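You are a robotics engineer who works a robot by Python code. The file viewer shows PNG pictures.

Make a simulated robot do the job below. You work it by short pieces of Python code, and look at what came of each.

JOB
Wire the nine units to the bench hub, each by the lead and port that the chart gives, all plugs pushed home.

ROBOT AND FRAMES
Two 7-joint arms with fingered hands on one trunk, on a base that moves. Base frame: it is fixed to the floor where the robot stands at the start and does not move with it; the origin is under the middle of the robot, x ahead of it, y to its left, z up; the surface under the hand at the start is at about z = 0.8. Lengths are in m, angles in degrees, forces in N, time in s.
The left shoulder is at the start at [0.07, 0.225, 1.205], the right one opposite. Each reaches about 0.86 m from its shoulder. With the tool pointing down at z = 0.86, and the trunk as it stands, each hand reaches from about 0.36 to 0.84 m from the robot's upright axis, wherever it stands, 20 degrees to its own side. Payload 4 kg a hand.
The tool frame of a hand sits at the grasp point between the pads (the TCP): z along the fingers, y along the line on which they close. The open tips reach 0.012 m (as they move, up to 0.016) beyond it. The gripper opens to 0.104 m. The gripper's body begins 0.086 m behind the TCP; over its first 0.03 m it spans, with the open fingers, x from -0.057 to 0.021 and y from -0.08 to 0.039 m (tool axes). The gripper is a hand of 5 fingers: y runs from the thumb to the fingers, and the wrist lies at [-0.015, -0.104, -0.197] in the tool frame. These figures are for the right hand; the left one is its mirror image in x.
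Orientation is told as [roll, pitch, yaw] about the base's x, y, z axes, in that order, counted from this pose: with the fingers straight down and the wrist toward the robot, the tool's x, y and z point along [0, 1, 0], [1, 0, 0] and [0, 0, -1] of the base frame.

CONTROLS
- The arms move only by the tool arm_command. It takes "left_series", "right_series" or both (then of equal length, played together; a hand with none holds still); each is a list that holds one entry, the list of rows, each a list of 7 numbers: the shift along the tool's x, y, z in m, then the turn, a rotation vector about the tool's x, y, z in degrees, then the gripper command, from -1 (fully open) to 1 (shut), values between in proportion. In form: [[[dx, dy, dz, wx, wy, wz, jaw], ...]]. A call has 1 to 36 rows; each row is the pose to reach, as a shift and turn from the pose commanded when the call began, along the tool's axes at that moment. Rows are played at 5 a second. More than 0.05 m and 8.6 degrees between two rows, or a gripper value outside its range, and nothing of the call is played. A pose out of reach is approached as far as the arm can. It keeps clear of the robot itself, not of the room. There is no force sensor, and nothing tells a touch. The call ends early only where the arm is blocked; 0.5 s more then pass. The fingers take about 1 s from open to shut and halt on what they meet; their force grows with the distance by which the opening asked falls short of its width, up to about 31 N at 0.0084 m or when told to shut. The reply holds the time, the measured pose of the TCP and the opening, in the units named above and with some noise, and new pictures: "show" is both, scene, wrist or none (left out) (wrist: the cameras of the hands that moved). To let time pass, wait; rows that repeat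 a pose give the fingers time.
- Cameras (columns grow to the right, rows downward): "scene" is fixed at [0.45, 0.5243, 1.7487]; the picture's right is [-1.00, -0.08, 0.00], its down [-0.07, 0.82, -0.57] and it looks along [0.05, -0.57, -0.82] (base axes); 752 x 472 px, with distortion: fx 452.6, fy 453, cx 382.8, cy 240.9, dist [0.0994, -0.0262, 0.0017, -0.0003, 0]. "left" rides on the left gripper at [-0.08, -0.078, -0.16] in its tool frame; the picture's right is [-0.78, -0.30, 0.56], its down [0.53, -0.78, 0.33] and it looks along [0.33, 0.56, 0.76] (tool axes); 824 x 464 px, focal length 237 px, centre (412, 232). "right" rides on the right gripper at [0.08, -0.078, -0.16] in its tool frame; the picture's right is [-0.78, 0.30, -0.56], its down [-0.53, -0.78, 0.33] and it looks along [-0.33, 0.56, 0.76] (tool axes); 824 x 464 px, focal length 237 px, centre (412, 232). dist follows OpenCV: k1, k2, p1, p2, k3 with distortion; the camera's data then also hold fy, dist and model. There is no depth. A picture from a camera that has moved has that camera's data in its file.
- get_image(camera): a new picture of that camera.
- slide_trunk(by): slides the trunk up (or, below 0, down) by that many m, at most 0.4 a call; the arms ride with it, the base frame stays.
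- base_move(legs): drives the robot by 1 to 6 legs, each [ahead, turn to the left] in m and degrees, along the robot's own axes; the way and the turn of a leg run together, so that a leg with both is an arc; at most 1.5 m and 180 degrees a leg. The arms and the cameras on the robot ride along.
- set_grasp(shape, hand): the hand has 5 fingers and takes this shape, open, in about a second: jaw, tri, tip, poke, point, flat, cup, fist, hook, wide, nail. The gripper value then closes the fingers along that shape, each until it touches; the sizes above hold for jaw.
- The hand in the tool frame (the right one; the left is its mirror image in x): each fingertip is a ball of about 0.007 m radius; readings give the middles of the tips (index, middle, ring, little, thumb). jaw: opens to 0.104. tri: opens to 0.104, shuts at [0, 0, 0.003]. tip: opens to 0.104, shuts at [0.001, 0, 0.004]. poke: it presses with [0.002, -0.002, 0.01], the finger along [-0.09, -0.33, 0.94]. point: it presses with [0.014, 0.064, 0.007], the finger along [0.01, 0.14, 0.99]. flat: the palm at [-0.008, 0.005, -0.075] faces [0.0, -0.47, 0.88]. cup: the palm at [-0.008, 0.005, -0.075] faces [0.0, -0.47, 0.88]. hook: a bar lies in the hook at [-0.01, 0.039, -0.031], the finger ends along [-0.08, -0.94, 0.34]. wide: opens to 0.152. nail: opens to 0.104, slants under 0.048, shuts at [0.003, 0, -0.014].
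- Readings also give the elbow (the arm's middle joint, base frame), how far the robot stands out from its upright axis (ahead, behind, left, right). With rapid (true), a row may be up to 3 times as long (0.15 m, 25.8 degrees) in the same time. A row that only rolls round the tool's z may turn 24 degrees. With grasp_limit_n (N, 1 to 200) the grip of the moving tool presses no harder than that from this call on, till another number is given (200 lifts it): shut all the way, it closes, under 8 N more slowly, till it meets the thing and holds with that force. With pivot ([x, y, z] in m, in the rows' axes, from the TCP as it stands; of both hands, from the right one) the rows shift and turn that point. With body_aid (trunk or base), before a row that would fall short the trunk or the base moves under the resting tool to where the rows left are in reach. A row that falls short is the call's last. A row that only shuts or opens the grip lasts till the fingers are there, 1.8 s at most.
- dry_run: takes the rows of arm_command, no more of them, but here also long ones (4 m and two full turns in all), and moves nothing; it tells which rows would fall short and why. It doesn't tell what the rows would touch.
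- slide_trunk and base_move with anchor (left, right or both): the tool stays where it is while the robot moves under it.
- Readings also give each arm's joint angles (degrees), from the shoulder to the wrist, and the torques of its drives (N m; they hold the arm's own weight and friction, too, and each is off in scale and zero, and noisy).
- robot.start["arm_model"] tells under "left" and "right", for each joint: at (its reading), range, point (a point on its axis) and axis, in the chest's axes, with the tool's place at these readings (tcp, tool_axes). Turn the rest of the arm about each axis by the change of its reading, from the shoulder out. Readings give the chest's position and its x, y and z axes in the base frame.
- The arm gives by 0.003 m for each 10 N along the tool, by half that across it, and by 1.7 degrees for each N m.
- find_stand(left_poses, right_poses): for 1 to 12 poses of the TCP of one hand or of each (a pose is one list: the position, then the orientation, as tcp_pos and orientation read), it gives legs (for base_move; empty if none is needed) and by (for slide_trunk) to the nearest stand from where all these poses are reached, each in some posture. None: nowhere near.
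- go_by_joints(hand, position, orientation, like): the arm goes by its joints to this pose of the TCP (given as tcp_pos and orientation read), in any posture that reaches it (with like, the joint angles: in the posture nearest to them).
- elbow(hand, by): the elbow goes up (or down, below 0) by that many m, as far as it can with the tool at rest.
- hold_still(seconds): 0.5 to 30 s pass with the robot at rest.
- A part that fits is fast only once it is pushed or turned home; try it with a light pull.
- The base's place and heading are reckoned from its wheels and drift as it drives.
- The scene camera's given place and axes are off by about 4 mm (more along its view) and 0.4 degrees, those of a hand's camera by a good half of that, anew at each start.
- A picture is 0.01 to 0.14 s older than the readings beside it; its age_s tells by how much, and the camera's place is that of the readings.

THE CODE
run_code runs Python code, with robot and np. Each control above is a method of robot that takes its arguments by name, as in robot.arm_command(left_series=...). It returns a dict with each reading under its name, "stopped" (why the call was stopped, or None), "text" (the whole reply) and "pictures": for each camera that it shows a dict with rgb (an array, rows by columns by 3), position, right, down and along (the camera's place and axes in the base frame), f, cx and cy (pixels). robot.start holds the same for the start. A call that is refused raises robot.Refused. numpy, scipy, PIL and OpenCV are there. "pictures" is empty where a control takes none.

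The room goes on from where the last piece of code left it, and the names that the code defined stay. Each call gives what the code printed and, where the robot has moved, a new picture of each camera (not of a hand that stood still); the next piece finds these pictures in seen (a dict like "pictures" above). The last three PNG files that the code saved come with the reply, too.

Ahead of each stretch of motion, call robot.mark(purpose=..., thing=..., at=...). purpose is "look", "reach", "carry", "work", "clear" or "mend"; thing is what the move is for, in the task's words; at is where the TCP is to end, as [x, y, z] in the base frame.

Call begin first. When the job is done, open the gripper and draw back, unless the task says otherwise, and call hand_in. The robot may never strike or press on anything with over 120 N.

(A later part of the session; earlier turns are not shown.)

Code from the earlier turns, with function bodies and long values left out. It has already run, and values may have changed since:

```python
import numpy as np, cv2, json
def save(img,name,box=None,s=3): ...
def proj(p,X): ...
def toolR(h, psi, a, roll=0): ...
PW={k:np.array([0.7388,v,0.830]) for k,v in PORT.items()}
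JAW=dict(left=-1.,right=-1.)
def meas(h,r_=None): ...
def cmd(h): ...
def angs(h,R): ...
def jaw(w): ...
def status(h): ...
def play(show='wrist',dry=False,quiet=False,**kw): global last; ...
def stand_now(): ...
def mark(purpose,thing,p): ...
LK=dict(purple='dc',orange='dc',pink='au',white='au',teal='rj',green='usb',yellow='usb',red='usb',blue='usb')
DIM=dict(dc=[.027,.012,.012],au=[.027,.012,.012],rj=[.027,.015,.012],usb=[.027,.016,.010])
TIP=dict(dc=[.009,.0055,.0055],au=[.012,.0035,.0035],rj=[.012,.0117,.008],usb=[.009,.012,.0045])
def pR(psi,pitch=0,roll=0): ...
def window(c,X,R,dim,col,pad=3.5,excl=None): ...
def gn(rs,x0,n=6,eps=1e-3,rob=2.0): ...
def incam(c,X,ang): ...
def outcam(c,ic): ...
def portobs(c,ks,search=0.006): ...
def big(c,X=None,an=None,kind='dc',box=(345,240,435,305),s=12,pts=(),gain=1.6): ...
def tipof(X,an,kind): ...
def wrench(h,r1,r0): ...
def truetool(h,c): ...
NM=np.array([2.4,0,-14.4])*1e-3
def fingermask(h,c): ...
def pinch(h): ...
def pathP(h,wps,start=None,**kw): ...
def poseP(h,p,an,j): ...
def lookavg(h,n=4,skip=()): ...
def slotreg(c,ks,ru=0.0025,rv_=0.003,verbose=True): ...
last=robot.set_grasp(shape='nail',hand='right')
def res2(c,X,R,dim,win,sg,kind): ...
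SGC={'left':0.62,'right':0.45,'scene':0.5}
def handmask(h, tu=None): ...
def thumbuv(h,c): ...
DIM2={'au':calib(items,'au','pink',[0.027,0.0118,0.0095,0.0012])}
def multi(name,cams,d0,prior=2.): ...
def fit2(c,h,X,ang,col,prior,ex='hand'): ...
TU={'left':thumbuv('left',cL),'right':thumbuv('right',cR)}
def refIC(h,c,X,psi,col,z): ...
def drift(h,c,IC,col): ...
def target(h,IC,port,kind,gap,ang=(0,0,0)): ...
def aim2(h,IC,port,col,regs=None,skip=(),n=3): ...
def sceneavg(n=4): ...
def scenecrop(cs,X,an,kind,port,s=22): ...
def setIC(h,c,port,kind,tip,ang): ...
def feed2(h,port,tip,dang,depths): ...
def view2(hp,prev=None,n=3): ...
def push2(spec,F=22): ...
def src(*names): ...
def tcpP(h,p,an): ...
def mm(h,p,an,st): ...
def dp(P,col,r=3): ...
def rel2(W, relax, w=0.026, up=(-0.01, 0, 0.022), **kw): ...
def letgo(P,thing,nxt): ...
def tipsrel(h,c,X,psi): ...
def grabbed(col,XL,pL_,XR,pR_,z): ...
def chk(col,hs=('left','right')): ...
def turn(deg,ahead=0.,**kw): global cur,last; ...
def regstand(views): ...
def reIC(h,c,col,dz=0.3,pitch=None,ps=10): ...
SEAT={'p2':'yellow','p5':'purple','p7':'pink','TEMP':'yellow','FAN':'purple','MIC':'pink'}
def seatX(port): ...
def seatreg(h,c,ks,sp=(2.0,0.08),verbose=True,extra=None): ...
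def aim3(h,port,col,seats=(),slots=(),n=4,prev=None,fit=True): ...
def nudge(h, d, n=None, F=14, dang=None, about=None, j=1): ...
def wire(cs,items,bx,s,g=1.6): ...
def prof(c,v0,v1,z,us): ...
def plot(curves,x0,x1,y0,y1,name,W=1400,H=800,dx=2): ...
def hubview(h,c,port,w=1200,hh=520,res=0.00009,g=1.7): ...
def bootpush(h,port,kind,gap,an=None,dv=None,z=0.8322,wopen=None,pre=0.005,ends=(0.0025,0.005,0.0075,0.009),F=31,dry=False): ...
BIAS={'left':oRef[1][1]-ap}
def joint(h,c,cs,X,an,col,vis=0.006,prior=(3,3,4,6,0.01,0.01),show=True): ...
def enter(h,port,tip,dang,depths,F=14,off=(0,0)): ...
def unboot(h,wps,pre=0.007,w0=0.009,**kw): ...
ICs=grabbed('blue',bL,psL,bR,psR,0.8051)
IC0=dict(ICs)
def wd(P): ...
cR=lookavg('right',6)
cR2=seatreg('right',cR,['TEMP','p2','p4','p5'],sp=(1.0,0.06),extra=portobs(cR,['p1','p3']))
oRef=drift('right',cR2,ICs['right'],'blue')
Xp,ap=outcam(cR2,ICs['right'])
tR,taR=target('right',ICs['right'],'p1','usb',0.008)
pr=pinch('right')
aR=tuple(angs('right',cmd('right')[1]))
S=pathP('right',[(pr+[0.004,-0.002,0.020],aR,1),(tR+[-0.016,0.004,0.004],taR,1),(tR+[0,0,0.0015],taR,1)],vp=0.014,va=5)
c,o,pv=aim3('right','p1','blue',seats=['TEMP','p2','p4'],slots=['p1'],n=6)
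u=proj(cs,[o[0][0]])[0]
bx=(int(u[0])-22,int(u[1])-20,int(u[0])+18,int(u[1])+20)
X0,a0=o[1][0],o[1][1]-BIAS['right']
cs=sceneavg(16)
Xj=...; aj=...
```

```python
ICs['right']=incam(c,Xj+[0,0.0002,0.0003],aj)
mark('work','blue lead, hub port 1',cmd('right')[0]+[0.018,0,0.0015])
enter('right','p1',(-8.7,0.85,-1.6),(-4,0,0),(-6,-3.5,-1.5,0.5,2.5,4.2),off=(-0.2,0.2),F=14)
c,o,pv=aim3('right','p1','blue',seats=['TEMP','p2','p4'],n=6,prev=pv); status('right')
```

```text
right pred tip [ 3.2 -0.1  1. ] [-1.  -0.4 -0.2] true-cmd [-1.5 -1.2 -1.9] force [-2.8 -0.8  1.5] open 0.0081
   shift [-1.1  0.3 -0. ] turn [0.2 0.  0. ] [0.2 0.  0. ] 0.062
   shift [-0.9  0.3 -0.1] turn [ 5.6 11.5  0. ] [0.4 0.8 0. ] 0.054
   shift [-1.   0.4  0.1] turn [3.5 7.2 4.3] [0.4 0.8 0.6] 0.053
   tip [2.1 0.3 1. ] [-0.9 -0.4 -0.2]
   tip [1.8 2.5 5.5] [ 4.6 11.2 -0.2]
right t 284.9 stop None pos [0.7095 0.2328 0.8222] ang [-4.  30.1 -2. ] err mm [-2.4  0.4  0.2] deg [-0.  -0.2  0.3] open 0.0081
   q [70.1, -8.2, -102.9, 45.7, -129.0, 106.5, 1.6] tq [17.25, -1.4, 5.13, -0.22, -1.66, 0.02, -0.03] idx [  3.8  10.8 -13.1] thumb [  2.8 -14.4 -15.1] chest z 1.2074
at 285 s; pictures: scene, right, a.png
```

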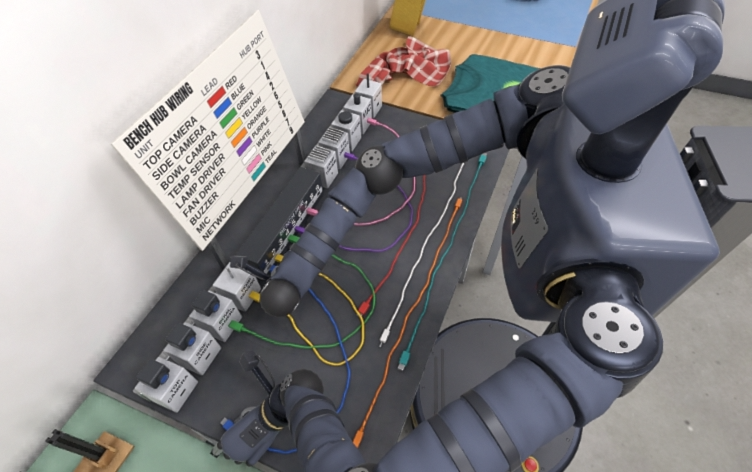

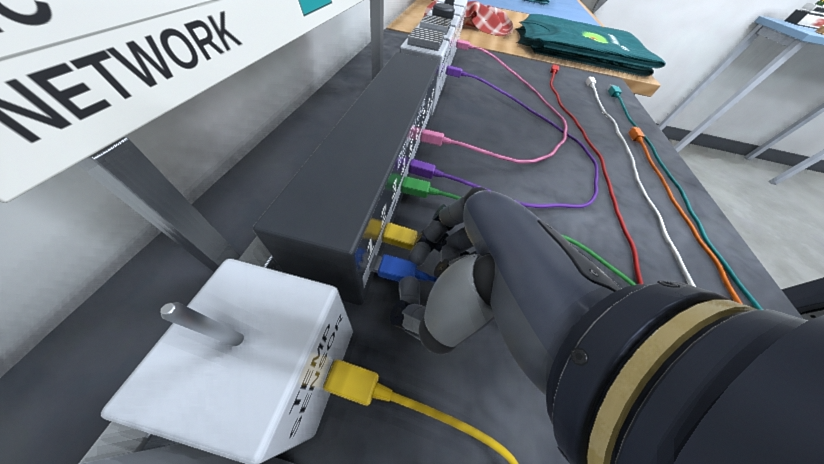

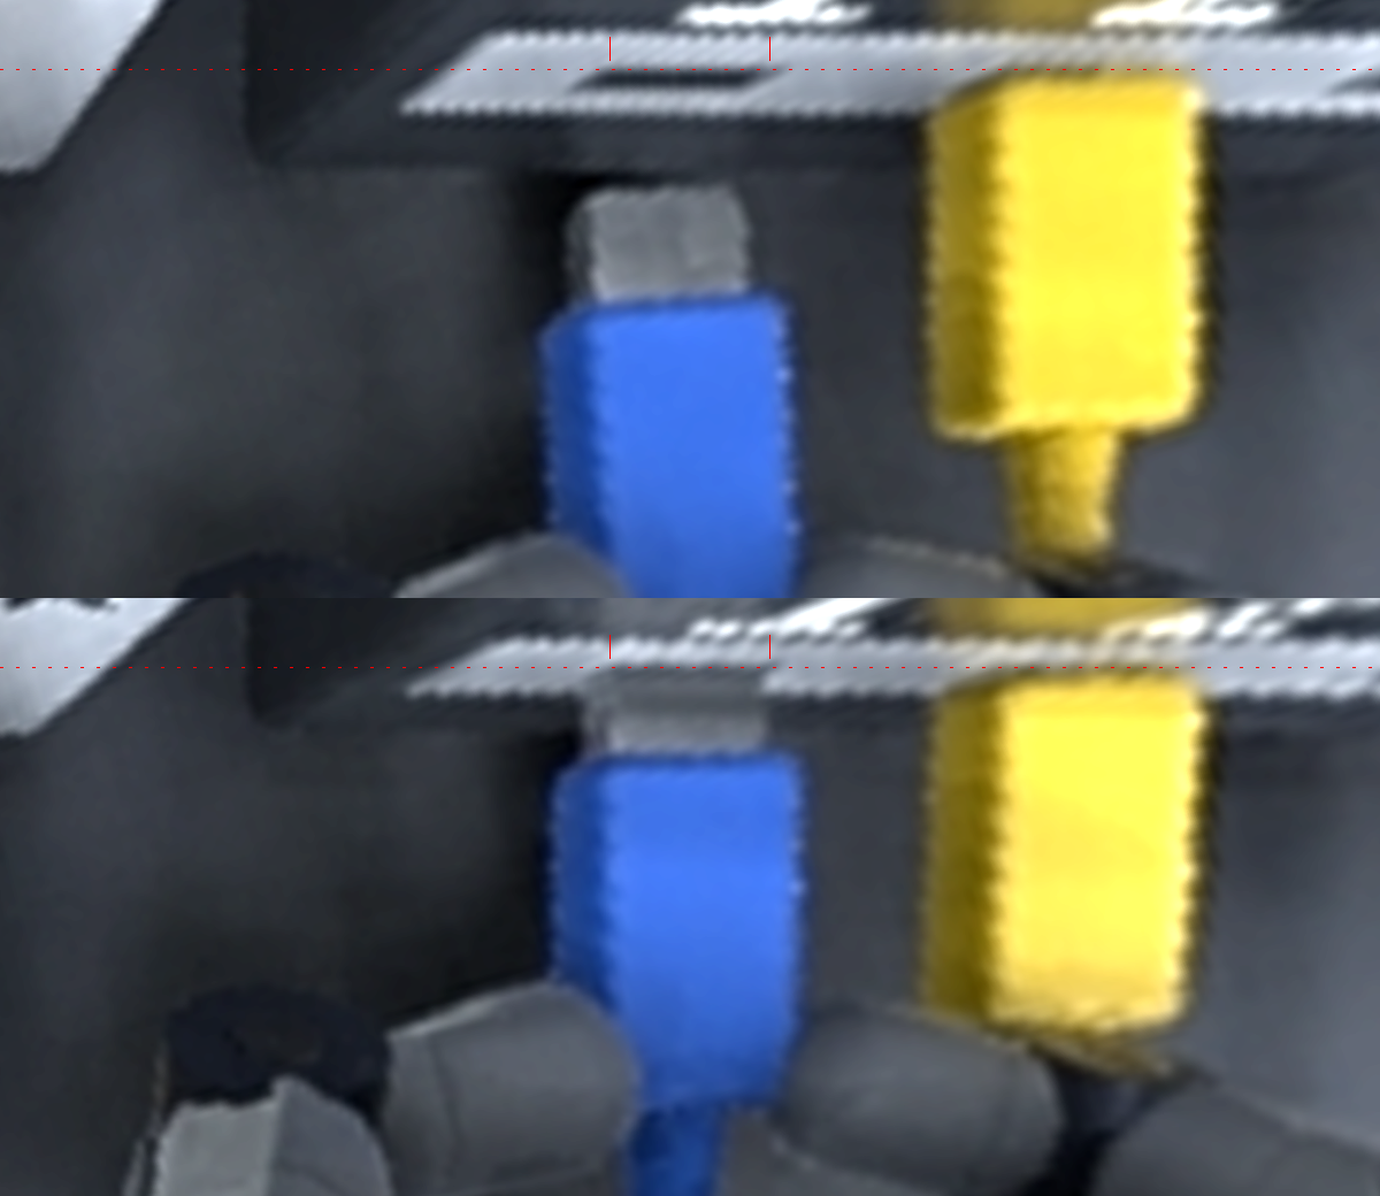

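```python
nudge('right',(3.8,0,0.8),n=3,F=17,dang=(-4,0,-3),about=pinch('right'))
c,o,pv=aim3('right','p1','blue',seats=['TEMP','p4'],n=6,prev=pv,fit=False); status('right')
```

```text
right pred tip [ 3.7 -1.7  0.8] [-4.9 -0.8 -2.7] true-cmd [-4.9 -0.2 -2.6] force [-8.3  0.1 -0.7] open 0.0085
right t 285.7 stop None pos [0.7099 0.2327 0.8224] ang [-8.  30.  -4.8] err mm [-5.8  1.3 -0.4] deg [0.2 0.1 0.3] open 0.0085
   q [69.1, -13.6, -103.3, 34.4, -128.3, 107.1, -1.2] tq [20.09, 0.89, 3.13, -1.09, -3.08, -0.08, 0.11] idx [  6.3  11.2 -13.3] thumb [  2.8 -14.4 -15.1] chest z 1.206
at 286 s; pictures: scene, right, a.png
```

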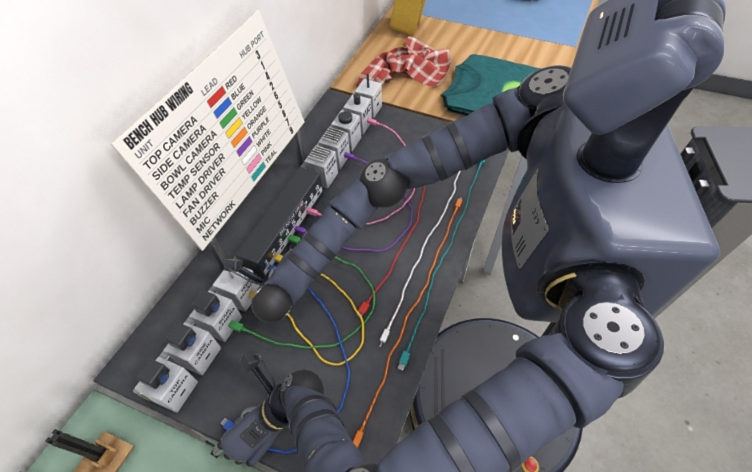

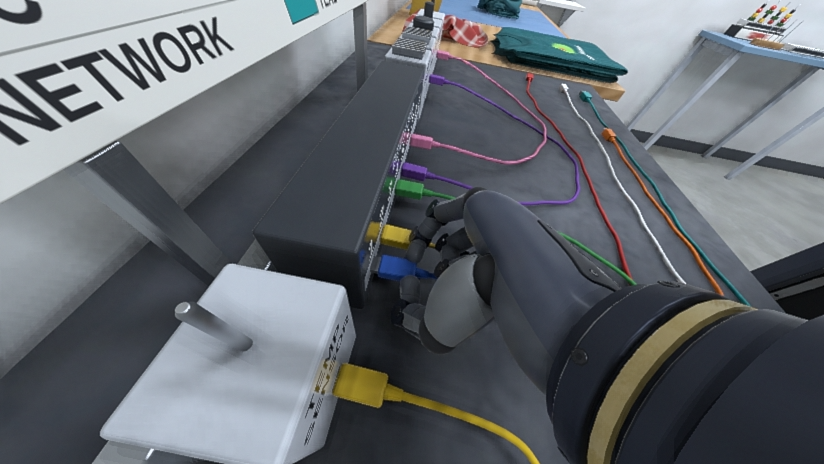

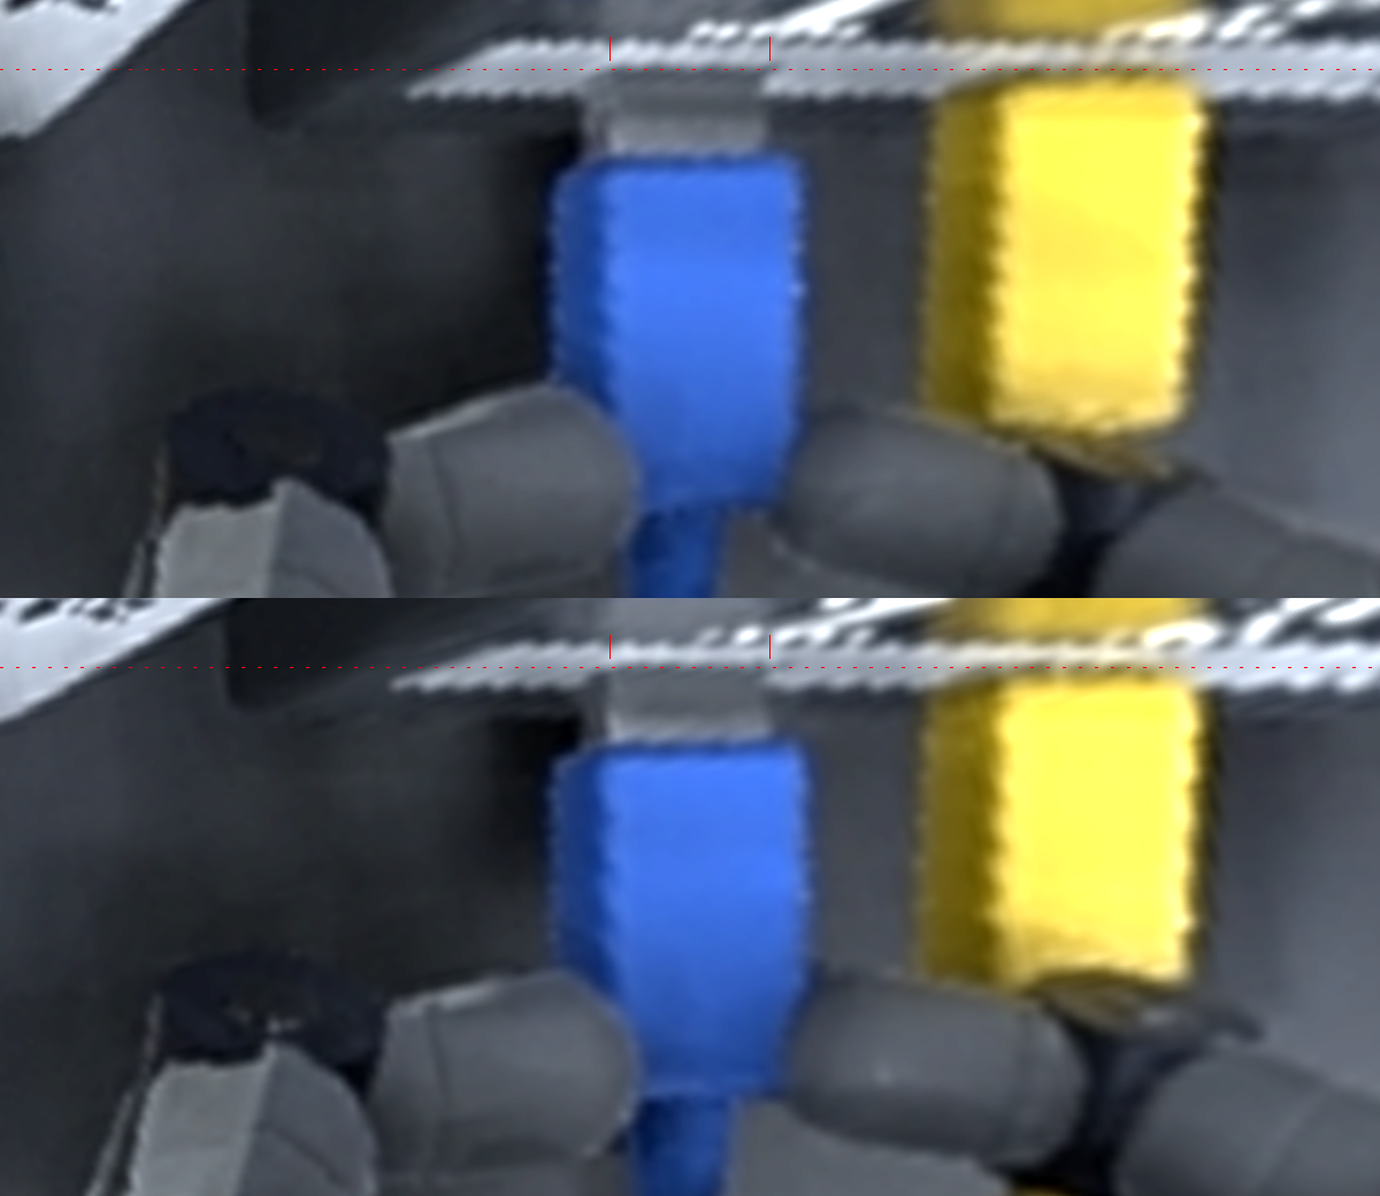

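```python
h='right'; p0=pinch(h); a0=np.array(angs(h,cmd(h)[1])); print(np.round(p0,4),np.round(a0,1))
w=jaw(0.0185); uB=0.7381-0.0061-0.0278-0.0090; vB=PW['p1'][1]-0.0008
for aB in((-3,29,-9),(0,29,-9),(0,27,-7)):
    print(aB,mm('right',(uB+0.008,vB,0.835),aB,stand_now()))
aB=(-1,28,-9)
s1=poseP(h,p0-[0.0042,0,0],a0,w)
S=[s1]+pathP(h,[(p0+[-0.009,0,0.002],a0+[1,0,0],w),((uB,vB,p0[2]+0.002),aB,jaw(0.014)),((uB,vB,0.8345),aB,jaw(0.009))],start=s1,vp=0.008,va=4)
fin=[poseP(h,(uB,vB,0.8345),aB,1)]+[poseP(h,(u,vB,0.8345),aB,1) for u in(0.700,0.705,0.712)]
d=play(right=S+fin,dry=True)
```

```text
[0.7107 0.2333 0.8364] [-8.3 30.1 -5. ]
(-3, 29, -9) (8.1, [72, -15, -115, 35, -119, 105, -4])
(0, 29, -9) (9.9, [73, -13, -117, 40, -118, 104, -3])
(0, 27, -7) (11.3, [75, -12, -116, 42, -116, 103, -3])
10 rows: every row is in reach
right fingertips at the last pose, as now bent (base frame): [[0.75, -0.018, 0.836], [0.723, 0.011, 0.867], [0.707, 0.019, 0.865], [0.696, 0.024, 0.863], [0.754, 0.007, 0.832]]
at 286 s; pictures: scene
```

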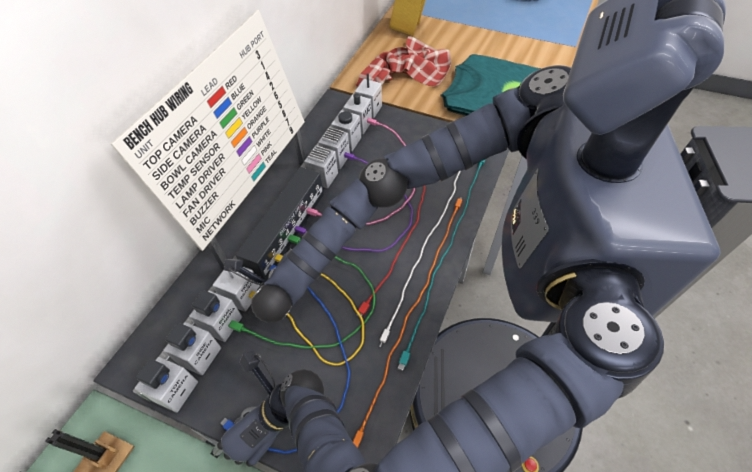

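```python
play(right=S,grasp_limit_n=17,quiet=True); TQ0=last
c,o,pv=aim3('right','p1','blue',seats=['TEMP','p4'],n=6,prev=pv,fit=False)
p,Rt=truetool('right',c); print(np.round([(p+Rt@np.array(last['right_fingertips'][i])-PW['p1'])*1e3 for i in(0,4)],1))
```

```text
right pred tip [-6.9  1.  -2.3] [ 1.6 -3.  -6.9] true-cmd [ 0.2 -1.7 -2.1] force [0. 0. 0.] open 0.0088
[[-41.6  -9.9   2.9]
 [-42.1   8.3   2.4]]
at 287 s; pictures: scene, right, a.png
```

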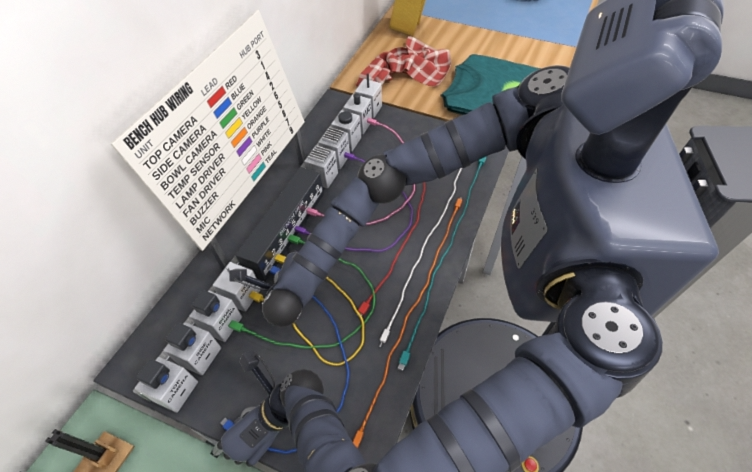

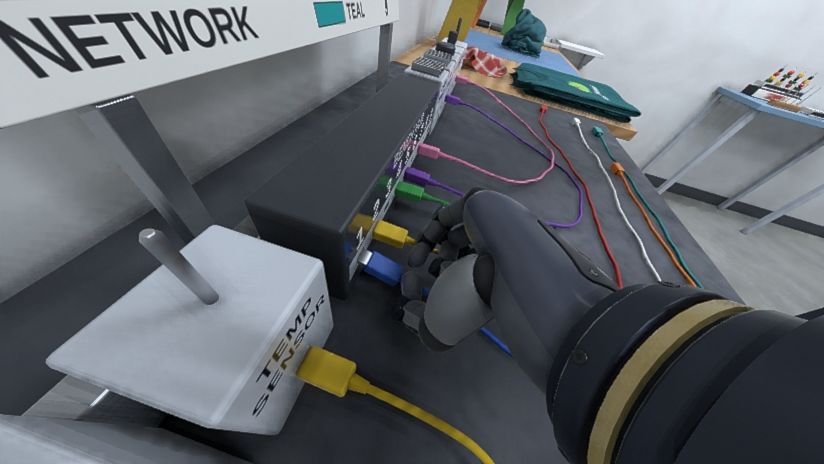

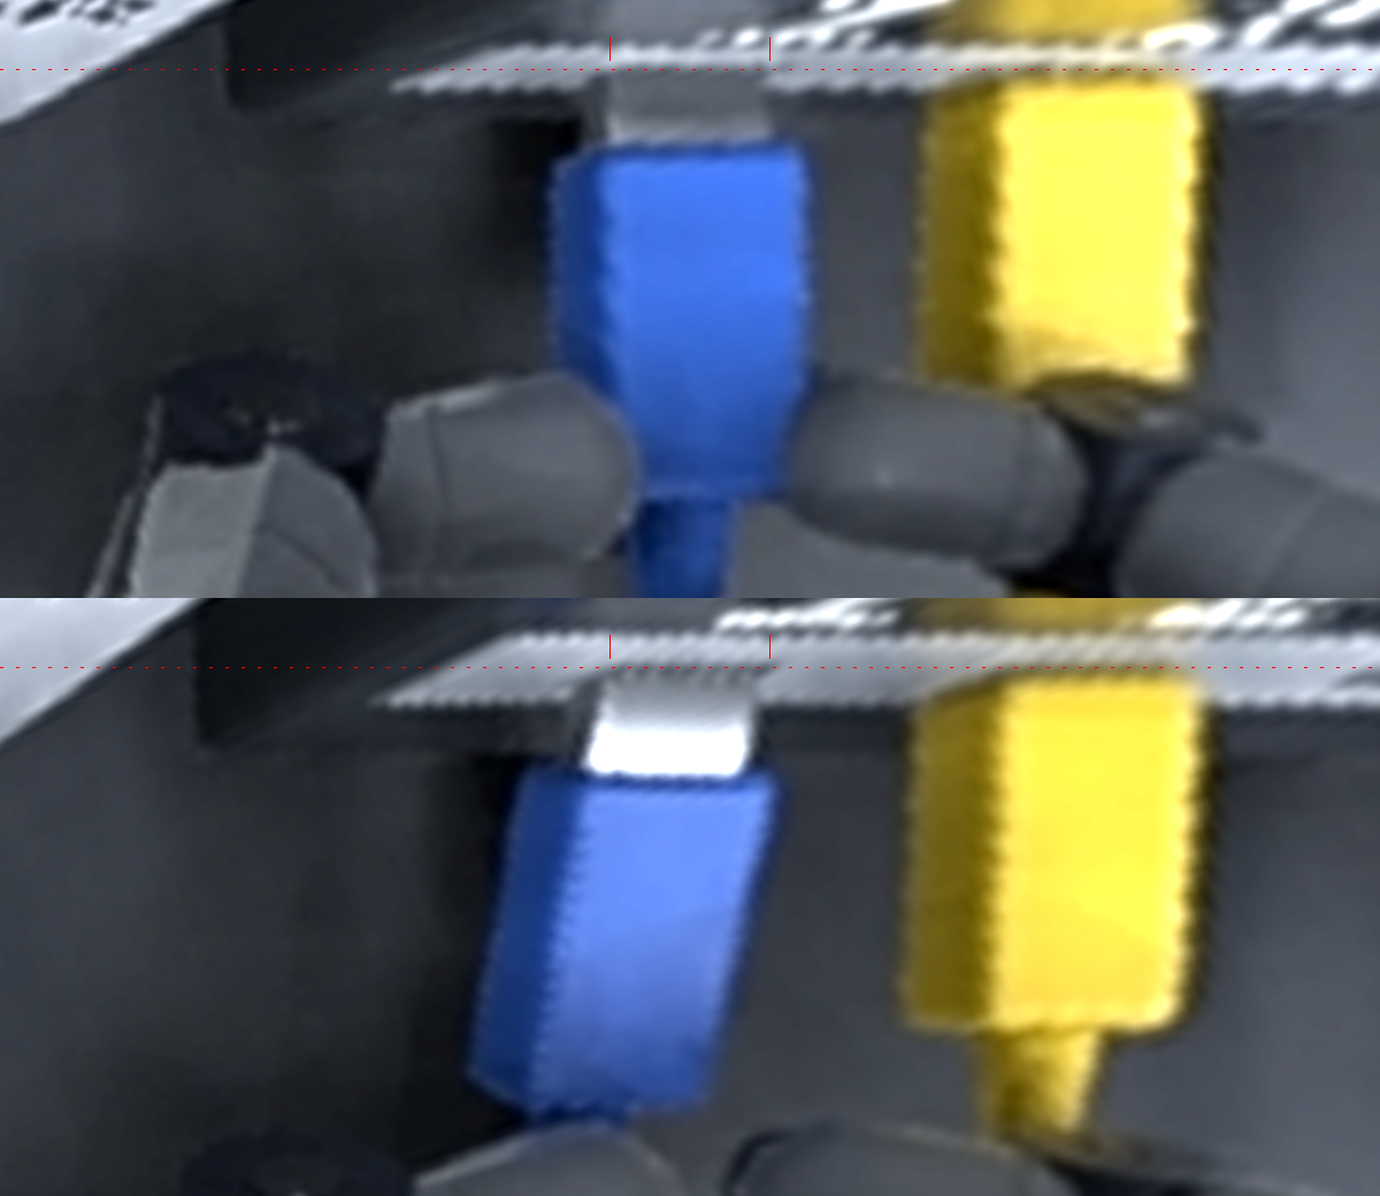

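```python
NMS={'nail':NM.copy(),'tip':np.array([0.002,0,0.0035])}; SHAPE={'left':'nail','right':'nail'}
def nm(h): return NMS[SHAPE[h]]*[1 if h=='right' else -1,1,1]
def shape(h,s):
    global last
    last=robot.set_grasp(shape=s,hand=h); SHAPE[h]=s; JAW[h]=-1.0
print(NM)
p0=pinch('right'); a0=np.array(angs('right',cmd('right')[1]))
S=pathP('right',[(p0+[-0.001,0,0.015],a0,jaw(0.009)),(p0+[-0.016,0,0.042],(-1,29,-2),jaw(0.04))],vp=0.02)
mark('mend','blue lead, hub port 1',S[-1][0]); play(right=S,quiet=True,show='none'); shape('right','tip'); status('right')
c=lookavg('right',8); c=seatreg('right',c,['TEMP','p4','p5'],sp=(1.0,0.06),extra=portobs(c,['p3'])); cs=sceneavg(8)
save(big(c,box=(330,215,450,335),s=8,gain=1.5),'a.png',s=1)
u=proj(cs,[PW['p1']-[0.02,0,0]])[0]; bx=(int(u[0])-22,int(u[1])-22,int(u[0])+22,int(u[1])+22); save(big(cs,box=bx,s=18,gain=1.4),'s.png',s=1)
```

```text
[ 0.0024  0.     -0.0144]
right t 289.6 stop None pos [0.684  0.2315 0.8619] ang [-0.9 28.8 -2.1] err mm [-0.1 -1.3 -0.9] deg [-0.1  0.2  0.1] open 0.1024
   q [73.0, -2.6, -99.1, 62.0, -128.5, 114.6, 4.4] tq [16.39, -2.45, 7.58, 1.5, -0.67, 0.56, -0.04] idx [ 0.3 58.3  2.3] thumb [  1.4 -57.3   2. ] chest z 1.2054
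pnp ['p1', 'p3', 'p6', 'p8', 'p9'] drop ['LAMP'] [-0.84  0.5   0.42 -0.06 -0.01  0.03] [0.29 0.29 0.42] 0.23
   TEMP [0.2 1.1 0. ] -2.7 0.06
   p4 [ 0.3 -0.3 -0. ] 1.0 0.065
   p5 [ 0.3  0.8 -0. ] -1.5 0.081
seatreg shift [ 0.  -1.  -1.1] [0.01 0.01 0.  ] sd [0.3 0.3 0.4] rms 0.28
at 290 s; pictures: scene, right, a.png, s.png
```

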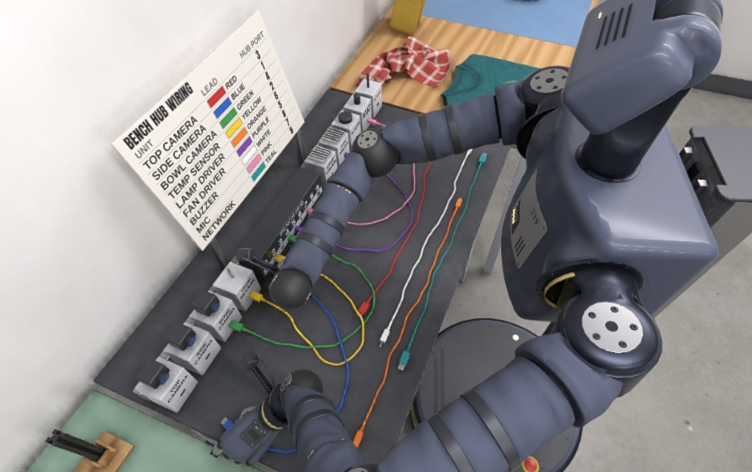

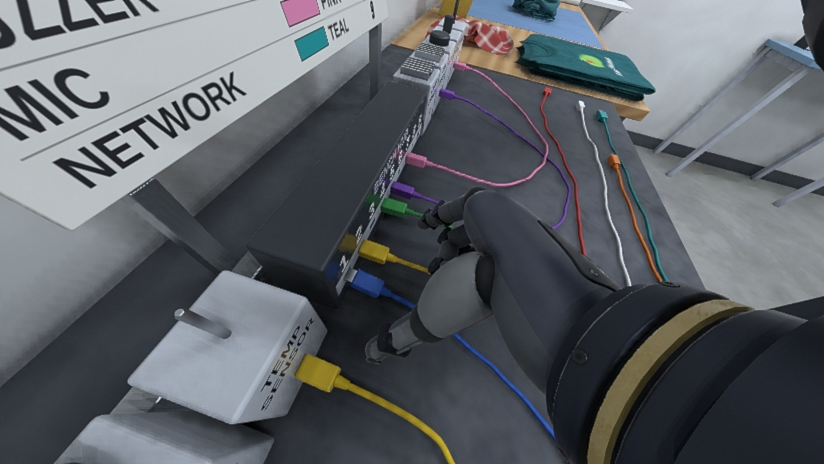

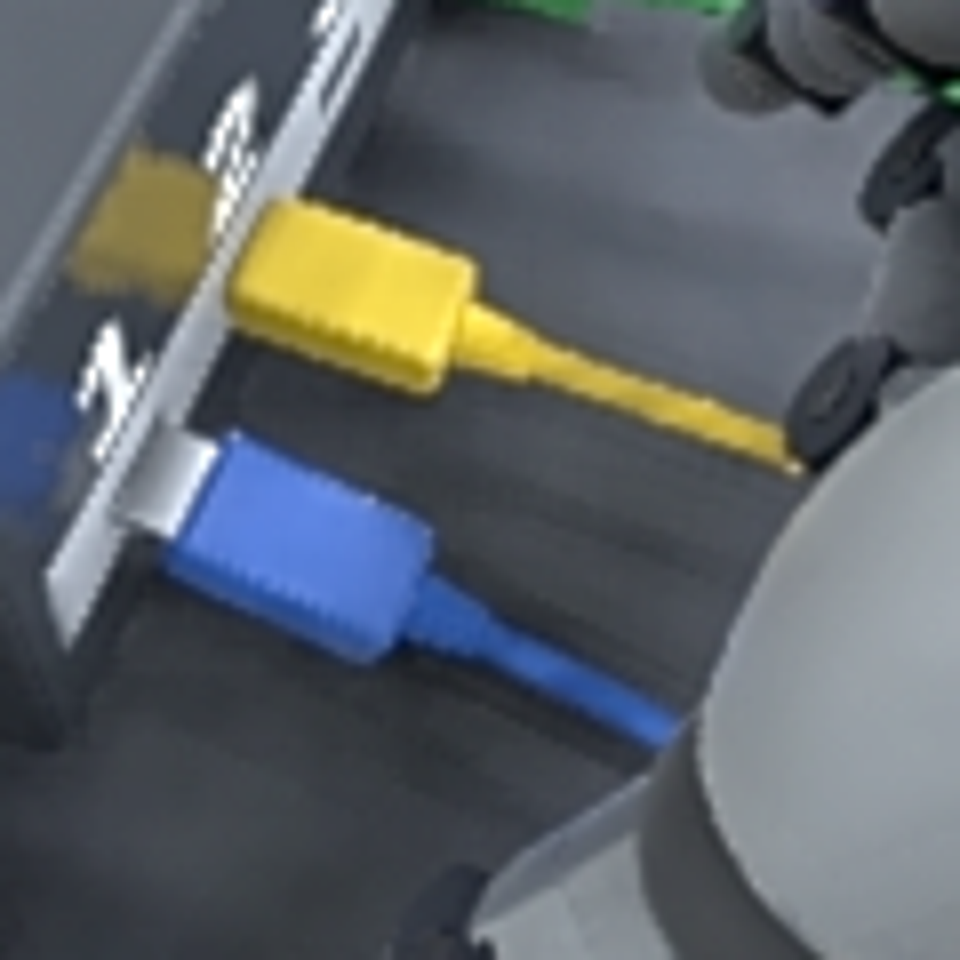

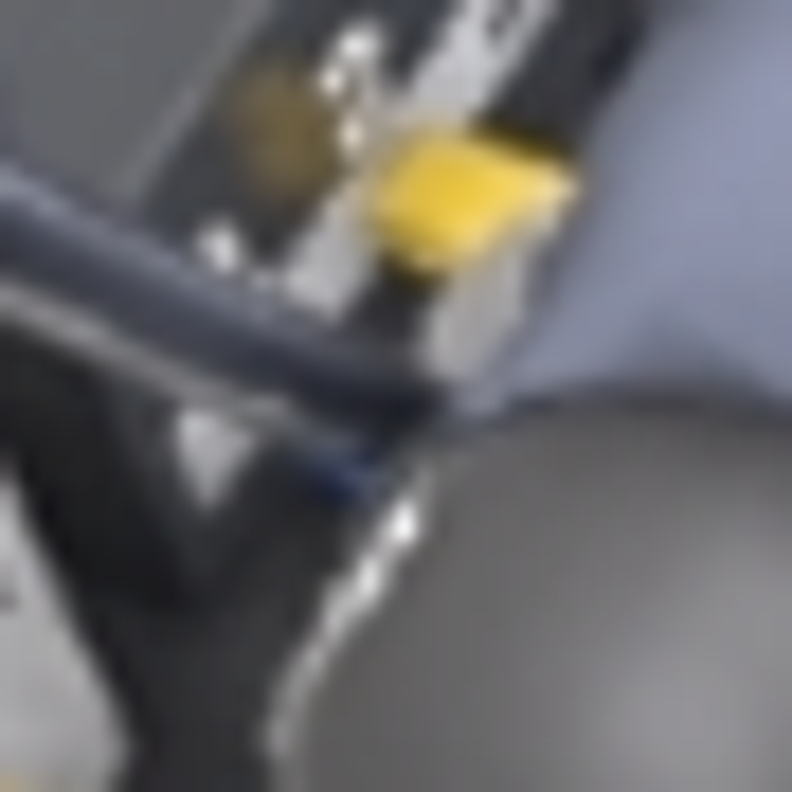

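```python
def fittip(c,h,port,col,x0,ex=None,prior=(3,0.3,0.4,6,15,3)):
    # x: tip offset (mm), angles
    kind=LK[col]; dim=DIM2[kind]; x0=np.array(x0,float); x=x0.copy(); Lt=DIM[kind][0]/2+TIP[kind][0]
    f=lambda x:(PW[port]+x[:3]*1e-3-pR(*x[3:])[:,0]*Lt,pR(*x[3:]))
    for rep in range(3):
        w=window(c,*f(x),dim[:3],col,pad=4 if rep==0 else 2.2,excl=ex)
        rs=lambda x:np.r_[res2(c,*f(x),dim,w,SGC[h],kind)/0.1,(x-x0)/prior]
        x,sd=gn(rs,x,n=7,eps=0.02,rob=1.0)
    print('tip fit',np.round(x,1),np.round(sd,1),'rms',round(np.sqrt(np.mean(res2(c,*f(x),dim,w,SGC[h],kind)**2)),3)); return f(x)[0],x[3:]
Xb,ab=fittip(c,'right','p1','blue',(1.5,0,0,0,17,0)); print(np.round((Xb-PW['p1'])*1e3,1))
fittip(c,'right','p2','yellow',(9.2,0,0,0,0,0))
save(big(c,Xb,ab,'usb',box=(330,235,420,325),s=10,gain=1.5),'a.png',s=1)
SHAPE['right']='tip'
for a_ in((-1,29,-2),(0,24,-2),(0,20,0),(0,35,0),(0,15,0)):
    print(a_,mm('right',Xb-pR(*ab)[:,0]*0.009,a_,stand_now()),mm('right',PW['p1']-[0.023,0,0],a_,stand_now()))
```

```text
tip fit [ 1.2  0.1  1.6  1.  22.  -0.2] [0.1 0.2 0.5 0.4 0.9 0.9] rms 0.041
[-20.1  -0.3  -7.1]
tip fit [ 8.6 -0.1  0.3  0.2  3.   1.7] [0.1 0.2 0.3 0.5 0.9 0.8] rms 0.059
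(-1, 29, -2) (14.5, [77, -9, -117, 50, -113, 100, 5]) (14.6, [79, -8, -117, 50, -112, 100, 4])
(0, 24, -2) (14.8, [78, -8, -116, 49, -111, 100, -1]) (15.0, [79, -8, -116, 49, -110, 100, -2])
(0, 20, 0) (16.2, [79, -7, -115, 49, -108, 98, -4]) (16.3, [80, -7, -115, 49, -107, 99, -5])
(0, 35, 0) (15.8, [78, -7, -119, 56, -117, 99, 12]) (15.7, [79, -7, -119, 56, -116, 99, 12])
(0, 15, 0) (15.6, [78, -7, -112, 45, -106, 99, -10]) (15.5, [80, -7, -114, 44, -104, 99, -11])
at 290 s; pictures: a.png
```

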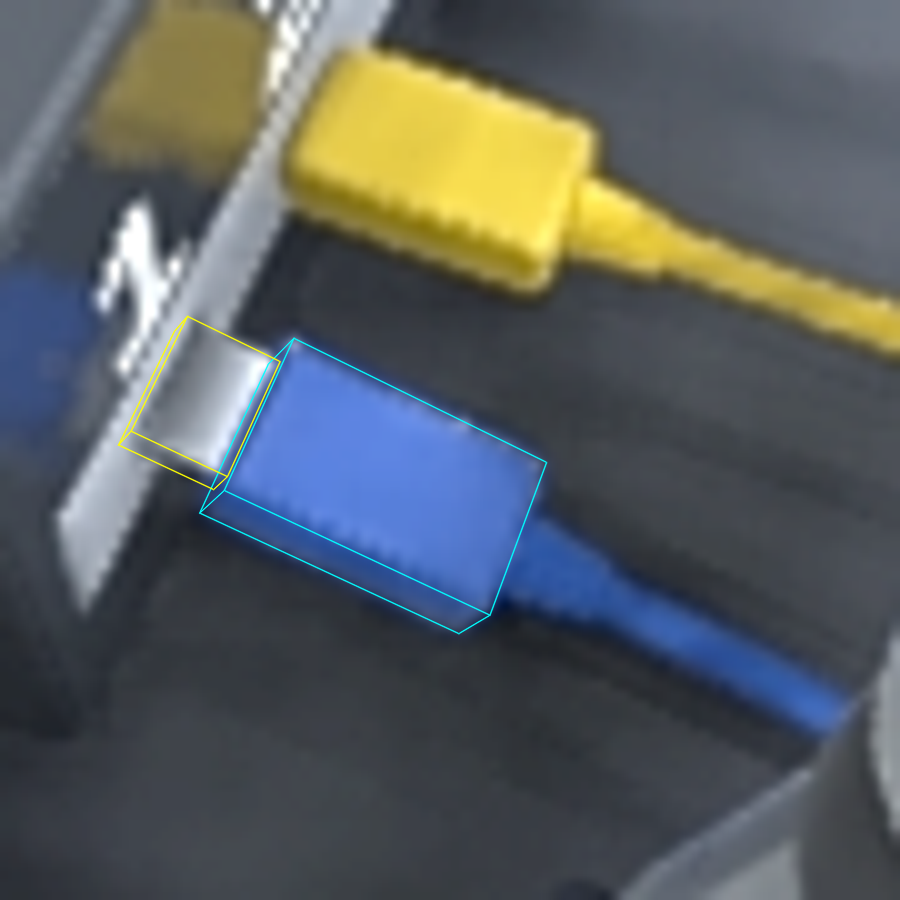

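```python
ab2=np.array([0.5,20,0]); G=Xb-pR(*ab2)[:,0]*0.0105+[0,0.0007,0]; aG=(-1,41,-1); wT=jaw(0.0205); zt=toolR('right',*aG)[:,2]; print(np.round(G,4))
S=pathP('right',[(G-0.016*zt,aG,wT)],vp=0.012,va=5)
def swing(h,P,an,dang,about,n,j=1,add=(0,0,0)):
    p0,R0,_=poseP(h,P,an,j); out=[]
    for i in range(1,n+1):
        D=pR(*(np.array(dang)*i/n)); out.append((about+D@(p0-about)+np.array(add)*i/n,D@R0,j))
    return out
T=S+pathP('right',[(G,aG,wT)],start=S[-1]); T+=swing('right',G,aG,(0,-20,0),PW['p1'],4); T+=[(T[-1][0]+[0.016,0,0],T[-1][1],1)]
d=play(right=T,dry=True)
```

```text
[0.7082 0.2345 0.8205]
11 rows: every row is in reach
right fingertips at the last pose, as now bent (base frame): [[0.739, -0.062, 0.832], [0.736, 0.005, 0.874], [0.719, 0.014, 0.875], [0.708, 0.019, 0.878], [0.778, 0.047, 0.83]]
at 290 s; pictures: scene
```

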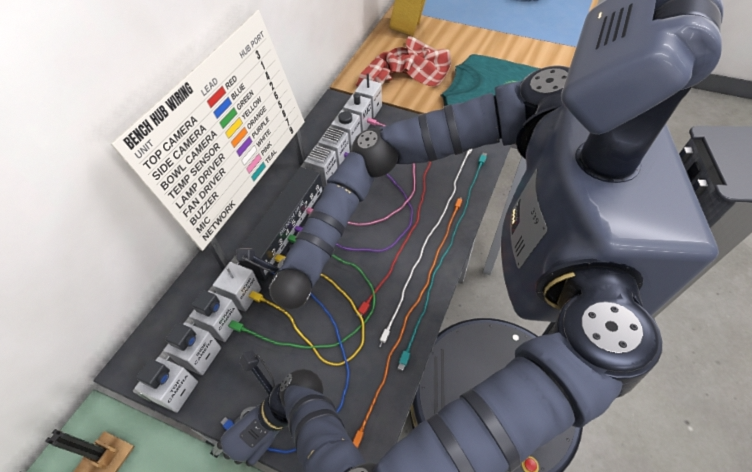

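```python
S=pathP('right',[(G-0.040*zt,aG,wT)],vp=0.012,va=4); print(len(S)); S=[(p_,R_,wT) for p_,R_,_ in S]
S+=pathP('right',[(G-0.021*zt,aG,wT)],start=S[-1],vp=0.012)
play(right=S); TQ0=last
c=lookavg('right',8); c=seatreg('right',c,['TEMP','p4','p5'],sp=(1.0,0.06),extra=portobs(c,['p3']))
def tips(h,c,ref):
    p,Rt=truetool(h,c); T_=np.array([p+Rt@np.array(last[h+'_fingertips'][i]) for i in(0,4)]); print(h,'tips',np.round((T_-ref)*1e3,1).tolist(),'true-cmd',np.round((p-cmd(h)[0])*1e3,1),'open',last[h+'_opening'],'force',wrench(h,last,TQ0)[0]); return T_
T_=tips('right',c,G-0.021*zt)
save(big(c,Xb,ab,'usb',box=(340,205,480,335),s=7,gain=1.6,pts=list(T_)),'a.png',s=1)
```

```text
5
right t 291.7 stop None pos [0.6893 0.2354 0.8366] ang [-1.3 40.8 -1. ] err mm [-1.3  0.2 -1.1] deg [ 0.   0.2 -0.3] open 0.0208
   q [69.6, -5.0, -104.7, 60.2, -135.9, 111.5, 13.9] tq [15.72, -2.88, 6.94, 1.51, -0.85, 0.59, -0.05] idx [-0.3 16.2  4.3] thumb [  0.  -17.6   3.1] chest z 1.2054
pnp ['p1', 'p3', 'p6', 'p8', 'p9', 'LAMP'] drop [] [-0.28  0.59 -0.21 -0.   -0.03 -0.04] [0.27 0.25 0.39] 0.12
   TEMP [0.2 1.4 0. ] -2.7 0.056
   p4 [ 0.1 -0.   0. ] 1.3 0.061
   p5 [-0.1  1.3 -0. ] -1.3 0.088
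seatreg shift [ 0.3 -1.3 -0.9] [ 0.02 -0.   -0.02] sd [0.3 0.3 0.3] rms 0.26
right tips [[-1.5, -17.6, -4.4], [-1.3, 16.2, -4.0]] true-cmd [ 0.1 -1.4 -2.6] open 0.0208 force [0. 0. 0.]
at 292 s; pictures: scene, right, a.png
```

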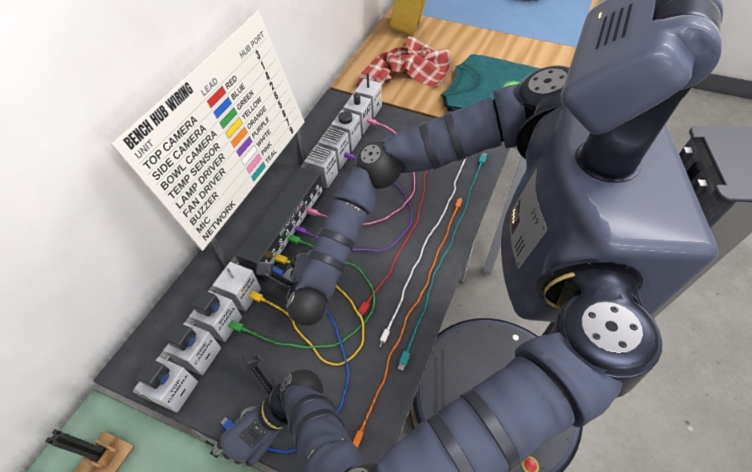

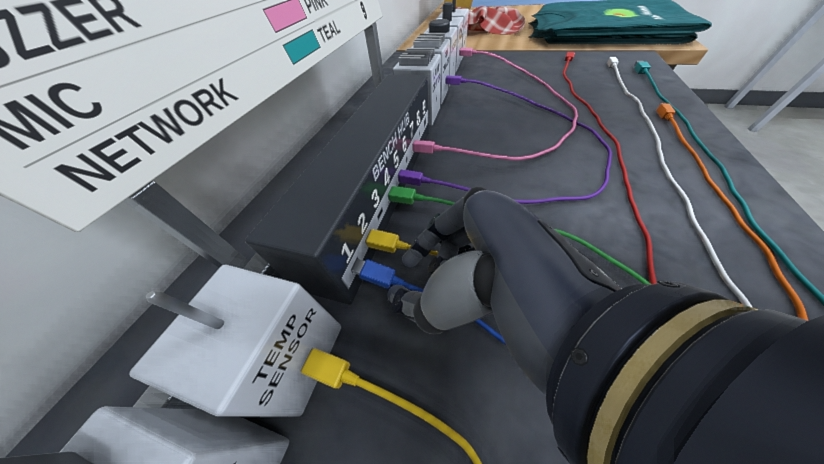

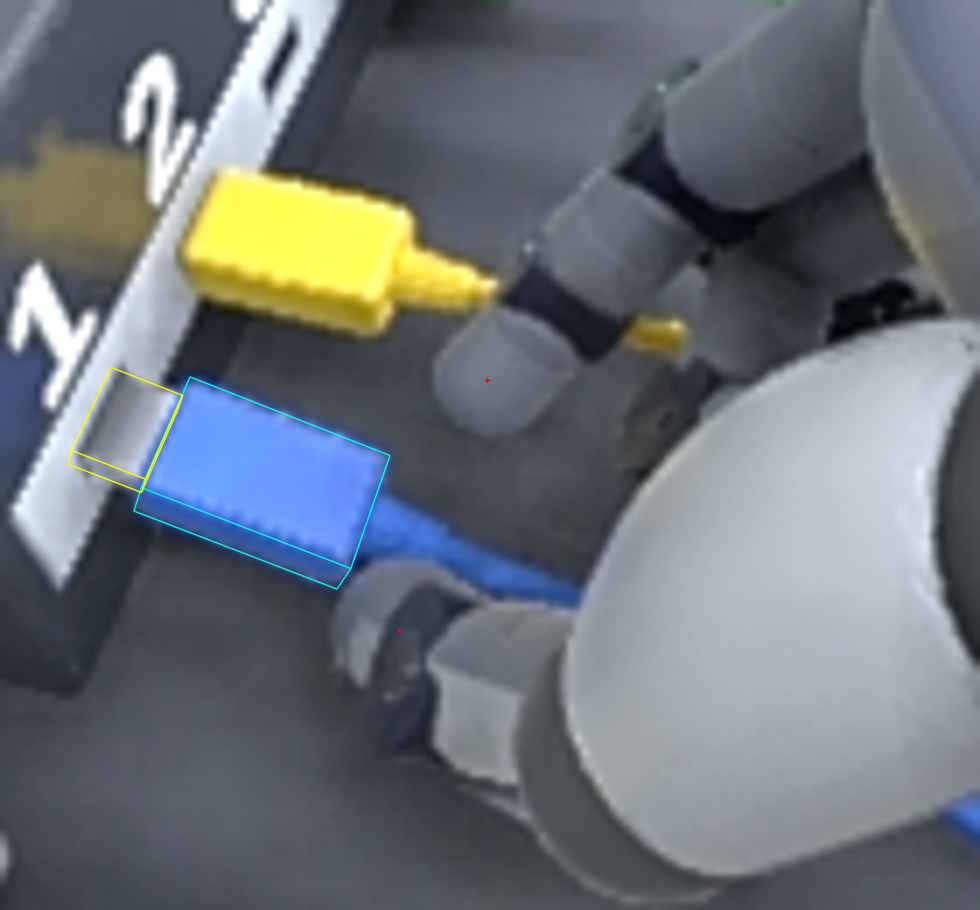

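```python
e=np.array([0.0014,0.0005,0.0036]); G2=G+e
S=pathP('right',[(G2-0.010*zt,aG,wT),(G2,aG,wT)],vp=0.006)
play(right=S,quiet=True)
c=lookavg('right',8); c=seatreg('right',c,['TEMP','p4','p5'],sp=(1.0,0.06),extra=portobs(c,['p3']),verbose=False)
T_=tips('right',c,G); exT=fingermask('right',c)
save(big(c,Xb,ab,'usb',box=(350,215,460,315),s=9,gain=1.6,pts=list(T_)),'a.png',s=1)
```

```text
pnp ['p1', 'p3', 'p6', 'p9'] drop ['LAMP', 'p8'] [-0.34  0.2   0.18  0.   -0.05 -0.07] [0.26 0.24 0.42] 0.18
right tips [[-0.1, -16.4, -0.3], [0.0, 17.4, 0.2]] true-cmd [ 0.1 -0.7 -2.1] open 0.0214 force [-1.   1.5  1.7]
at 293 s; pictures: scene, right, a.png
```

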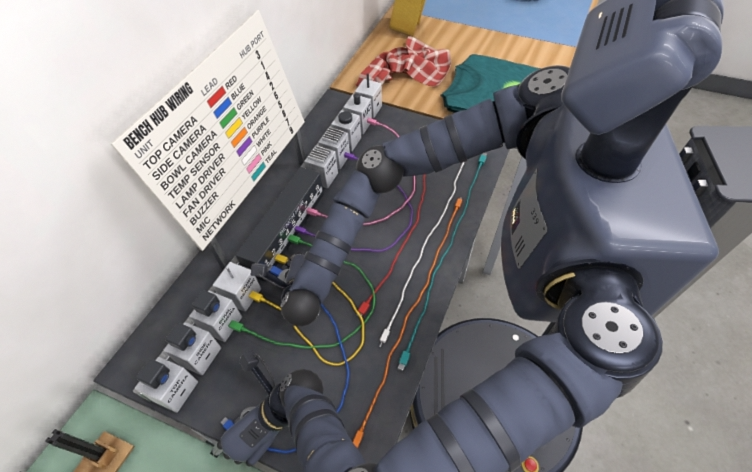

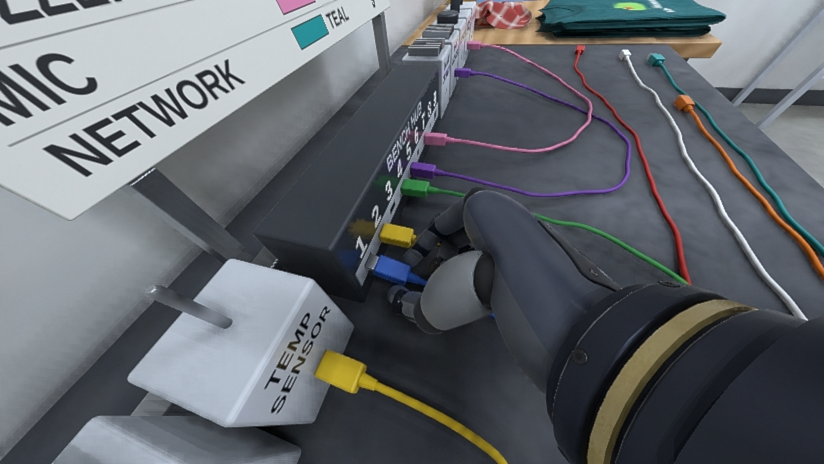

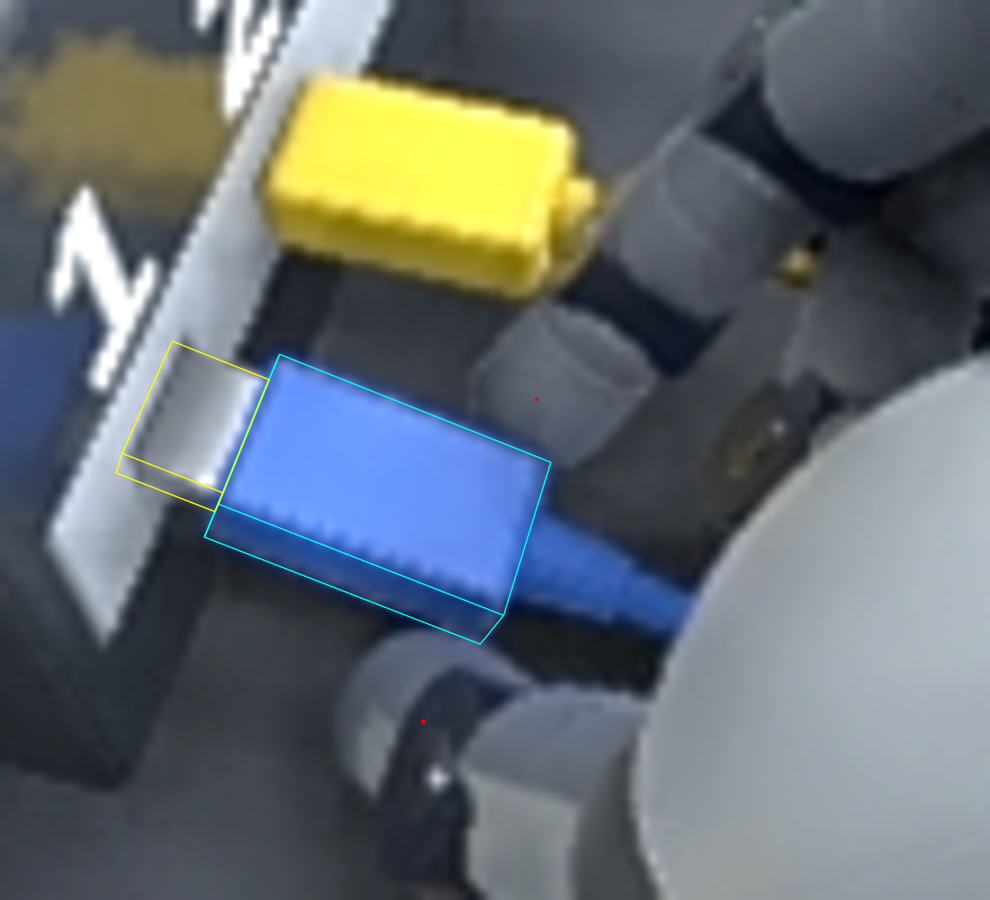

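```python
Gs=G2+[0,-0.0006,0]
S=[poseP('right',Gs,aG,1)]*2+swing('right',Gs,aG,(0,-20,0),PW['p1']+[0.0011,0.0005,0.0033],5,add=(0.0012,0,0))
play(right=S,grasp_limit_n=14)
c=lookavg('right',8,skip=tuple(PW)); c=seatreg('right',c,['TEMP','p4','p5'],sp=(1.5,0.06),verbose=False)
T_=tips('right',c,PW['p1']); pv=hubview('right',c,'p1'); save(pv,'a.png',s=1.15)
Xb2,ab3=fittip(c,'right','p1','blue',(2.5,0,0,0,0,0),ex=fingermask('right',c))
```

```text
right t 295.6 stop None pos [0.705  0.2346 0.8368] ang [-0.9 20.8 -1.2] err mm [-0.9  0.1 -0.7] deg [ 0.1  0.2 -0.3] open 0.0118
   q [72.3, -5.2, -98.6, 49.3, -125.1, 107.9, -6.5] tq [17.8, -2.16, 6.43, 0.73, -1.14, 0.39, -0.03] idx [ 0.4 11.8  4.9] thumb [  0.5 -13.8   2. ] chest z 1.2054
right tips [[-30.9, -12.8, -0.4], [-31.6, 12.8, 1.8]] true-cmd [-0.7 -1.2 -2.5] open 0.0118 force [-2.3 -0.2 -0.1]
tip fit [1.1 0.2 2.4 3.3 5.9 3.4] [0.1 0.2 0.5 0.4 0.9 1.1] rms 0.058
at 296 s; pictures: scene, right, a.png
```

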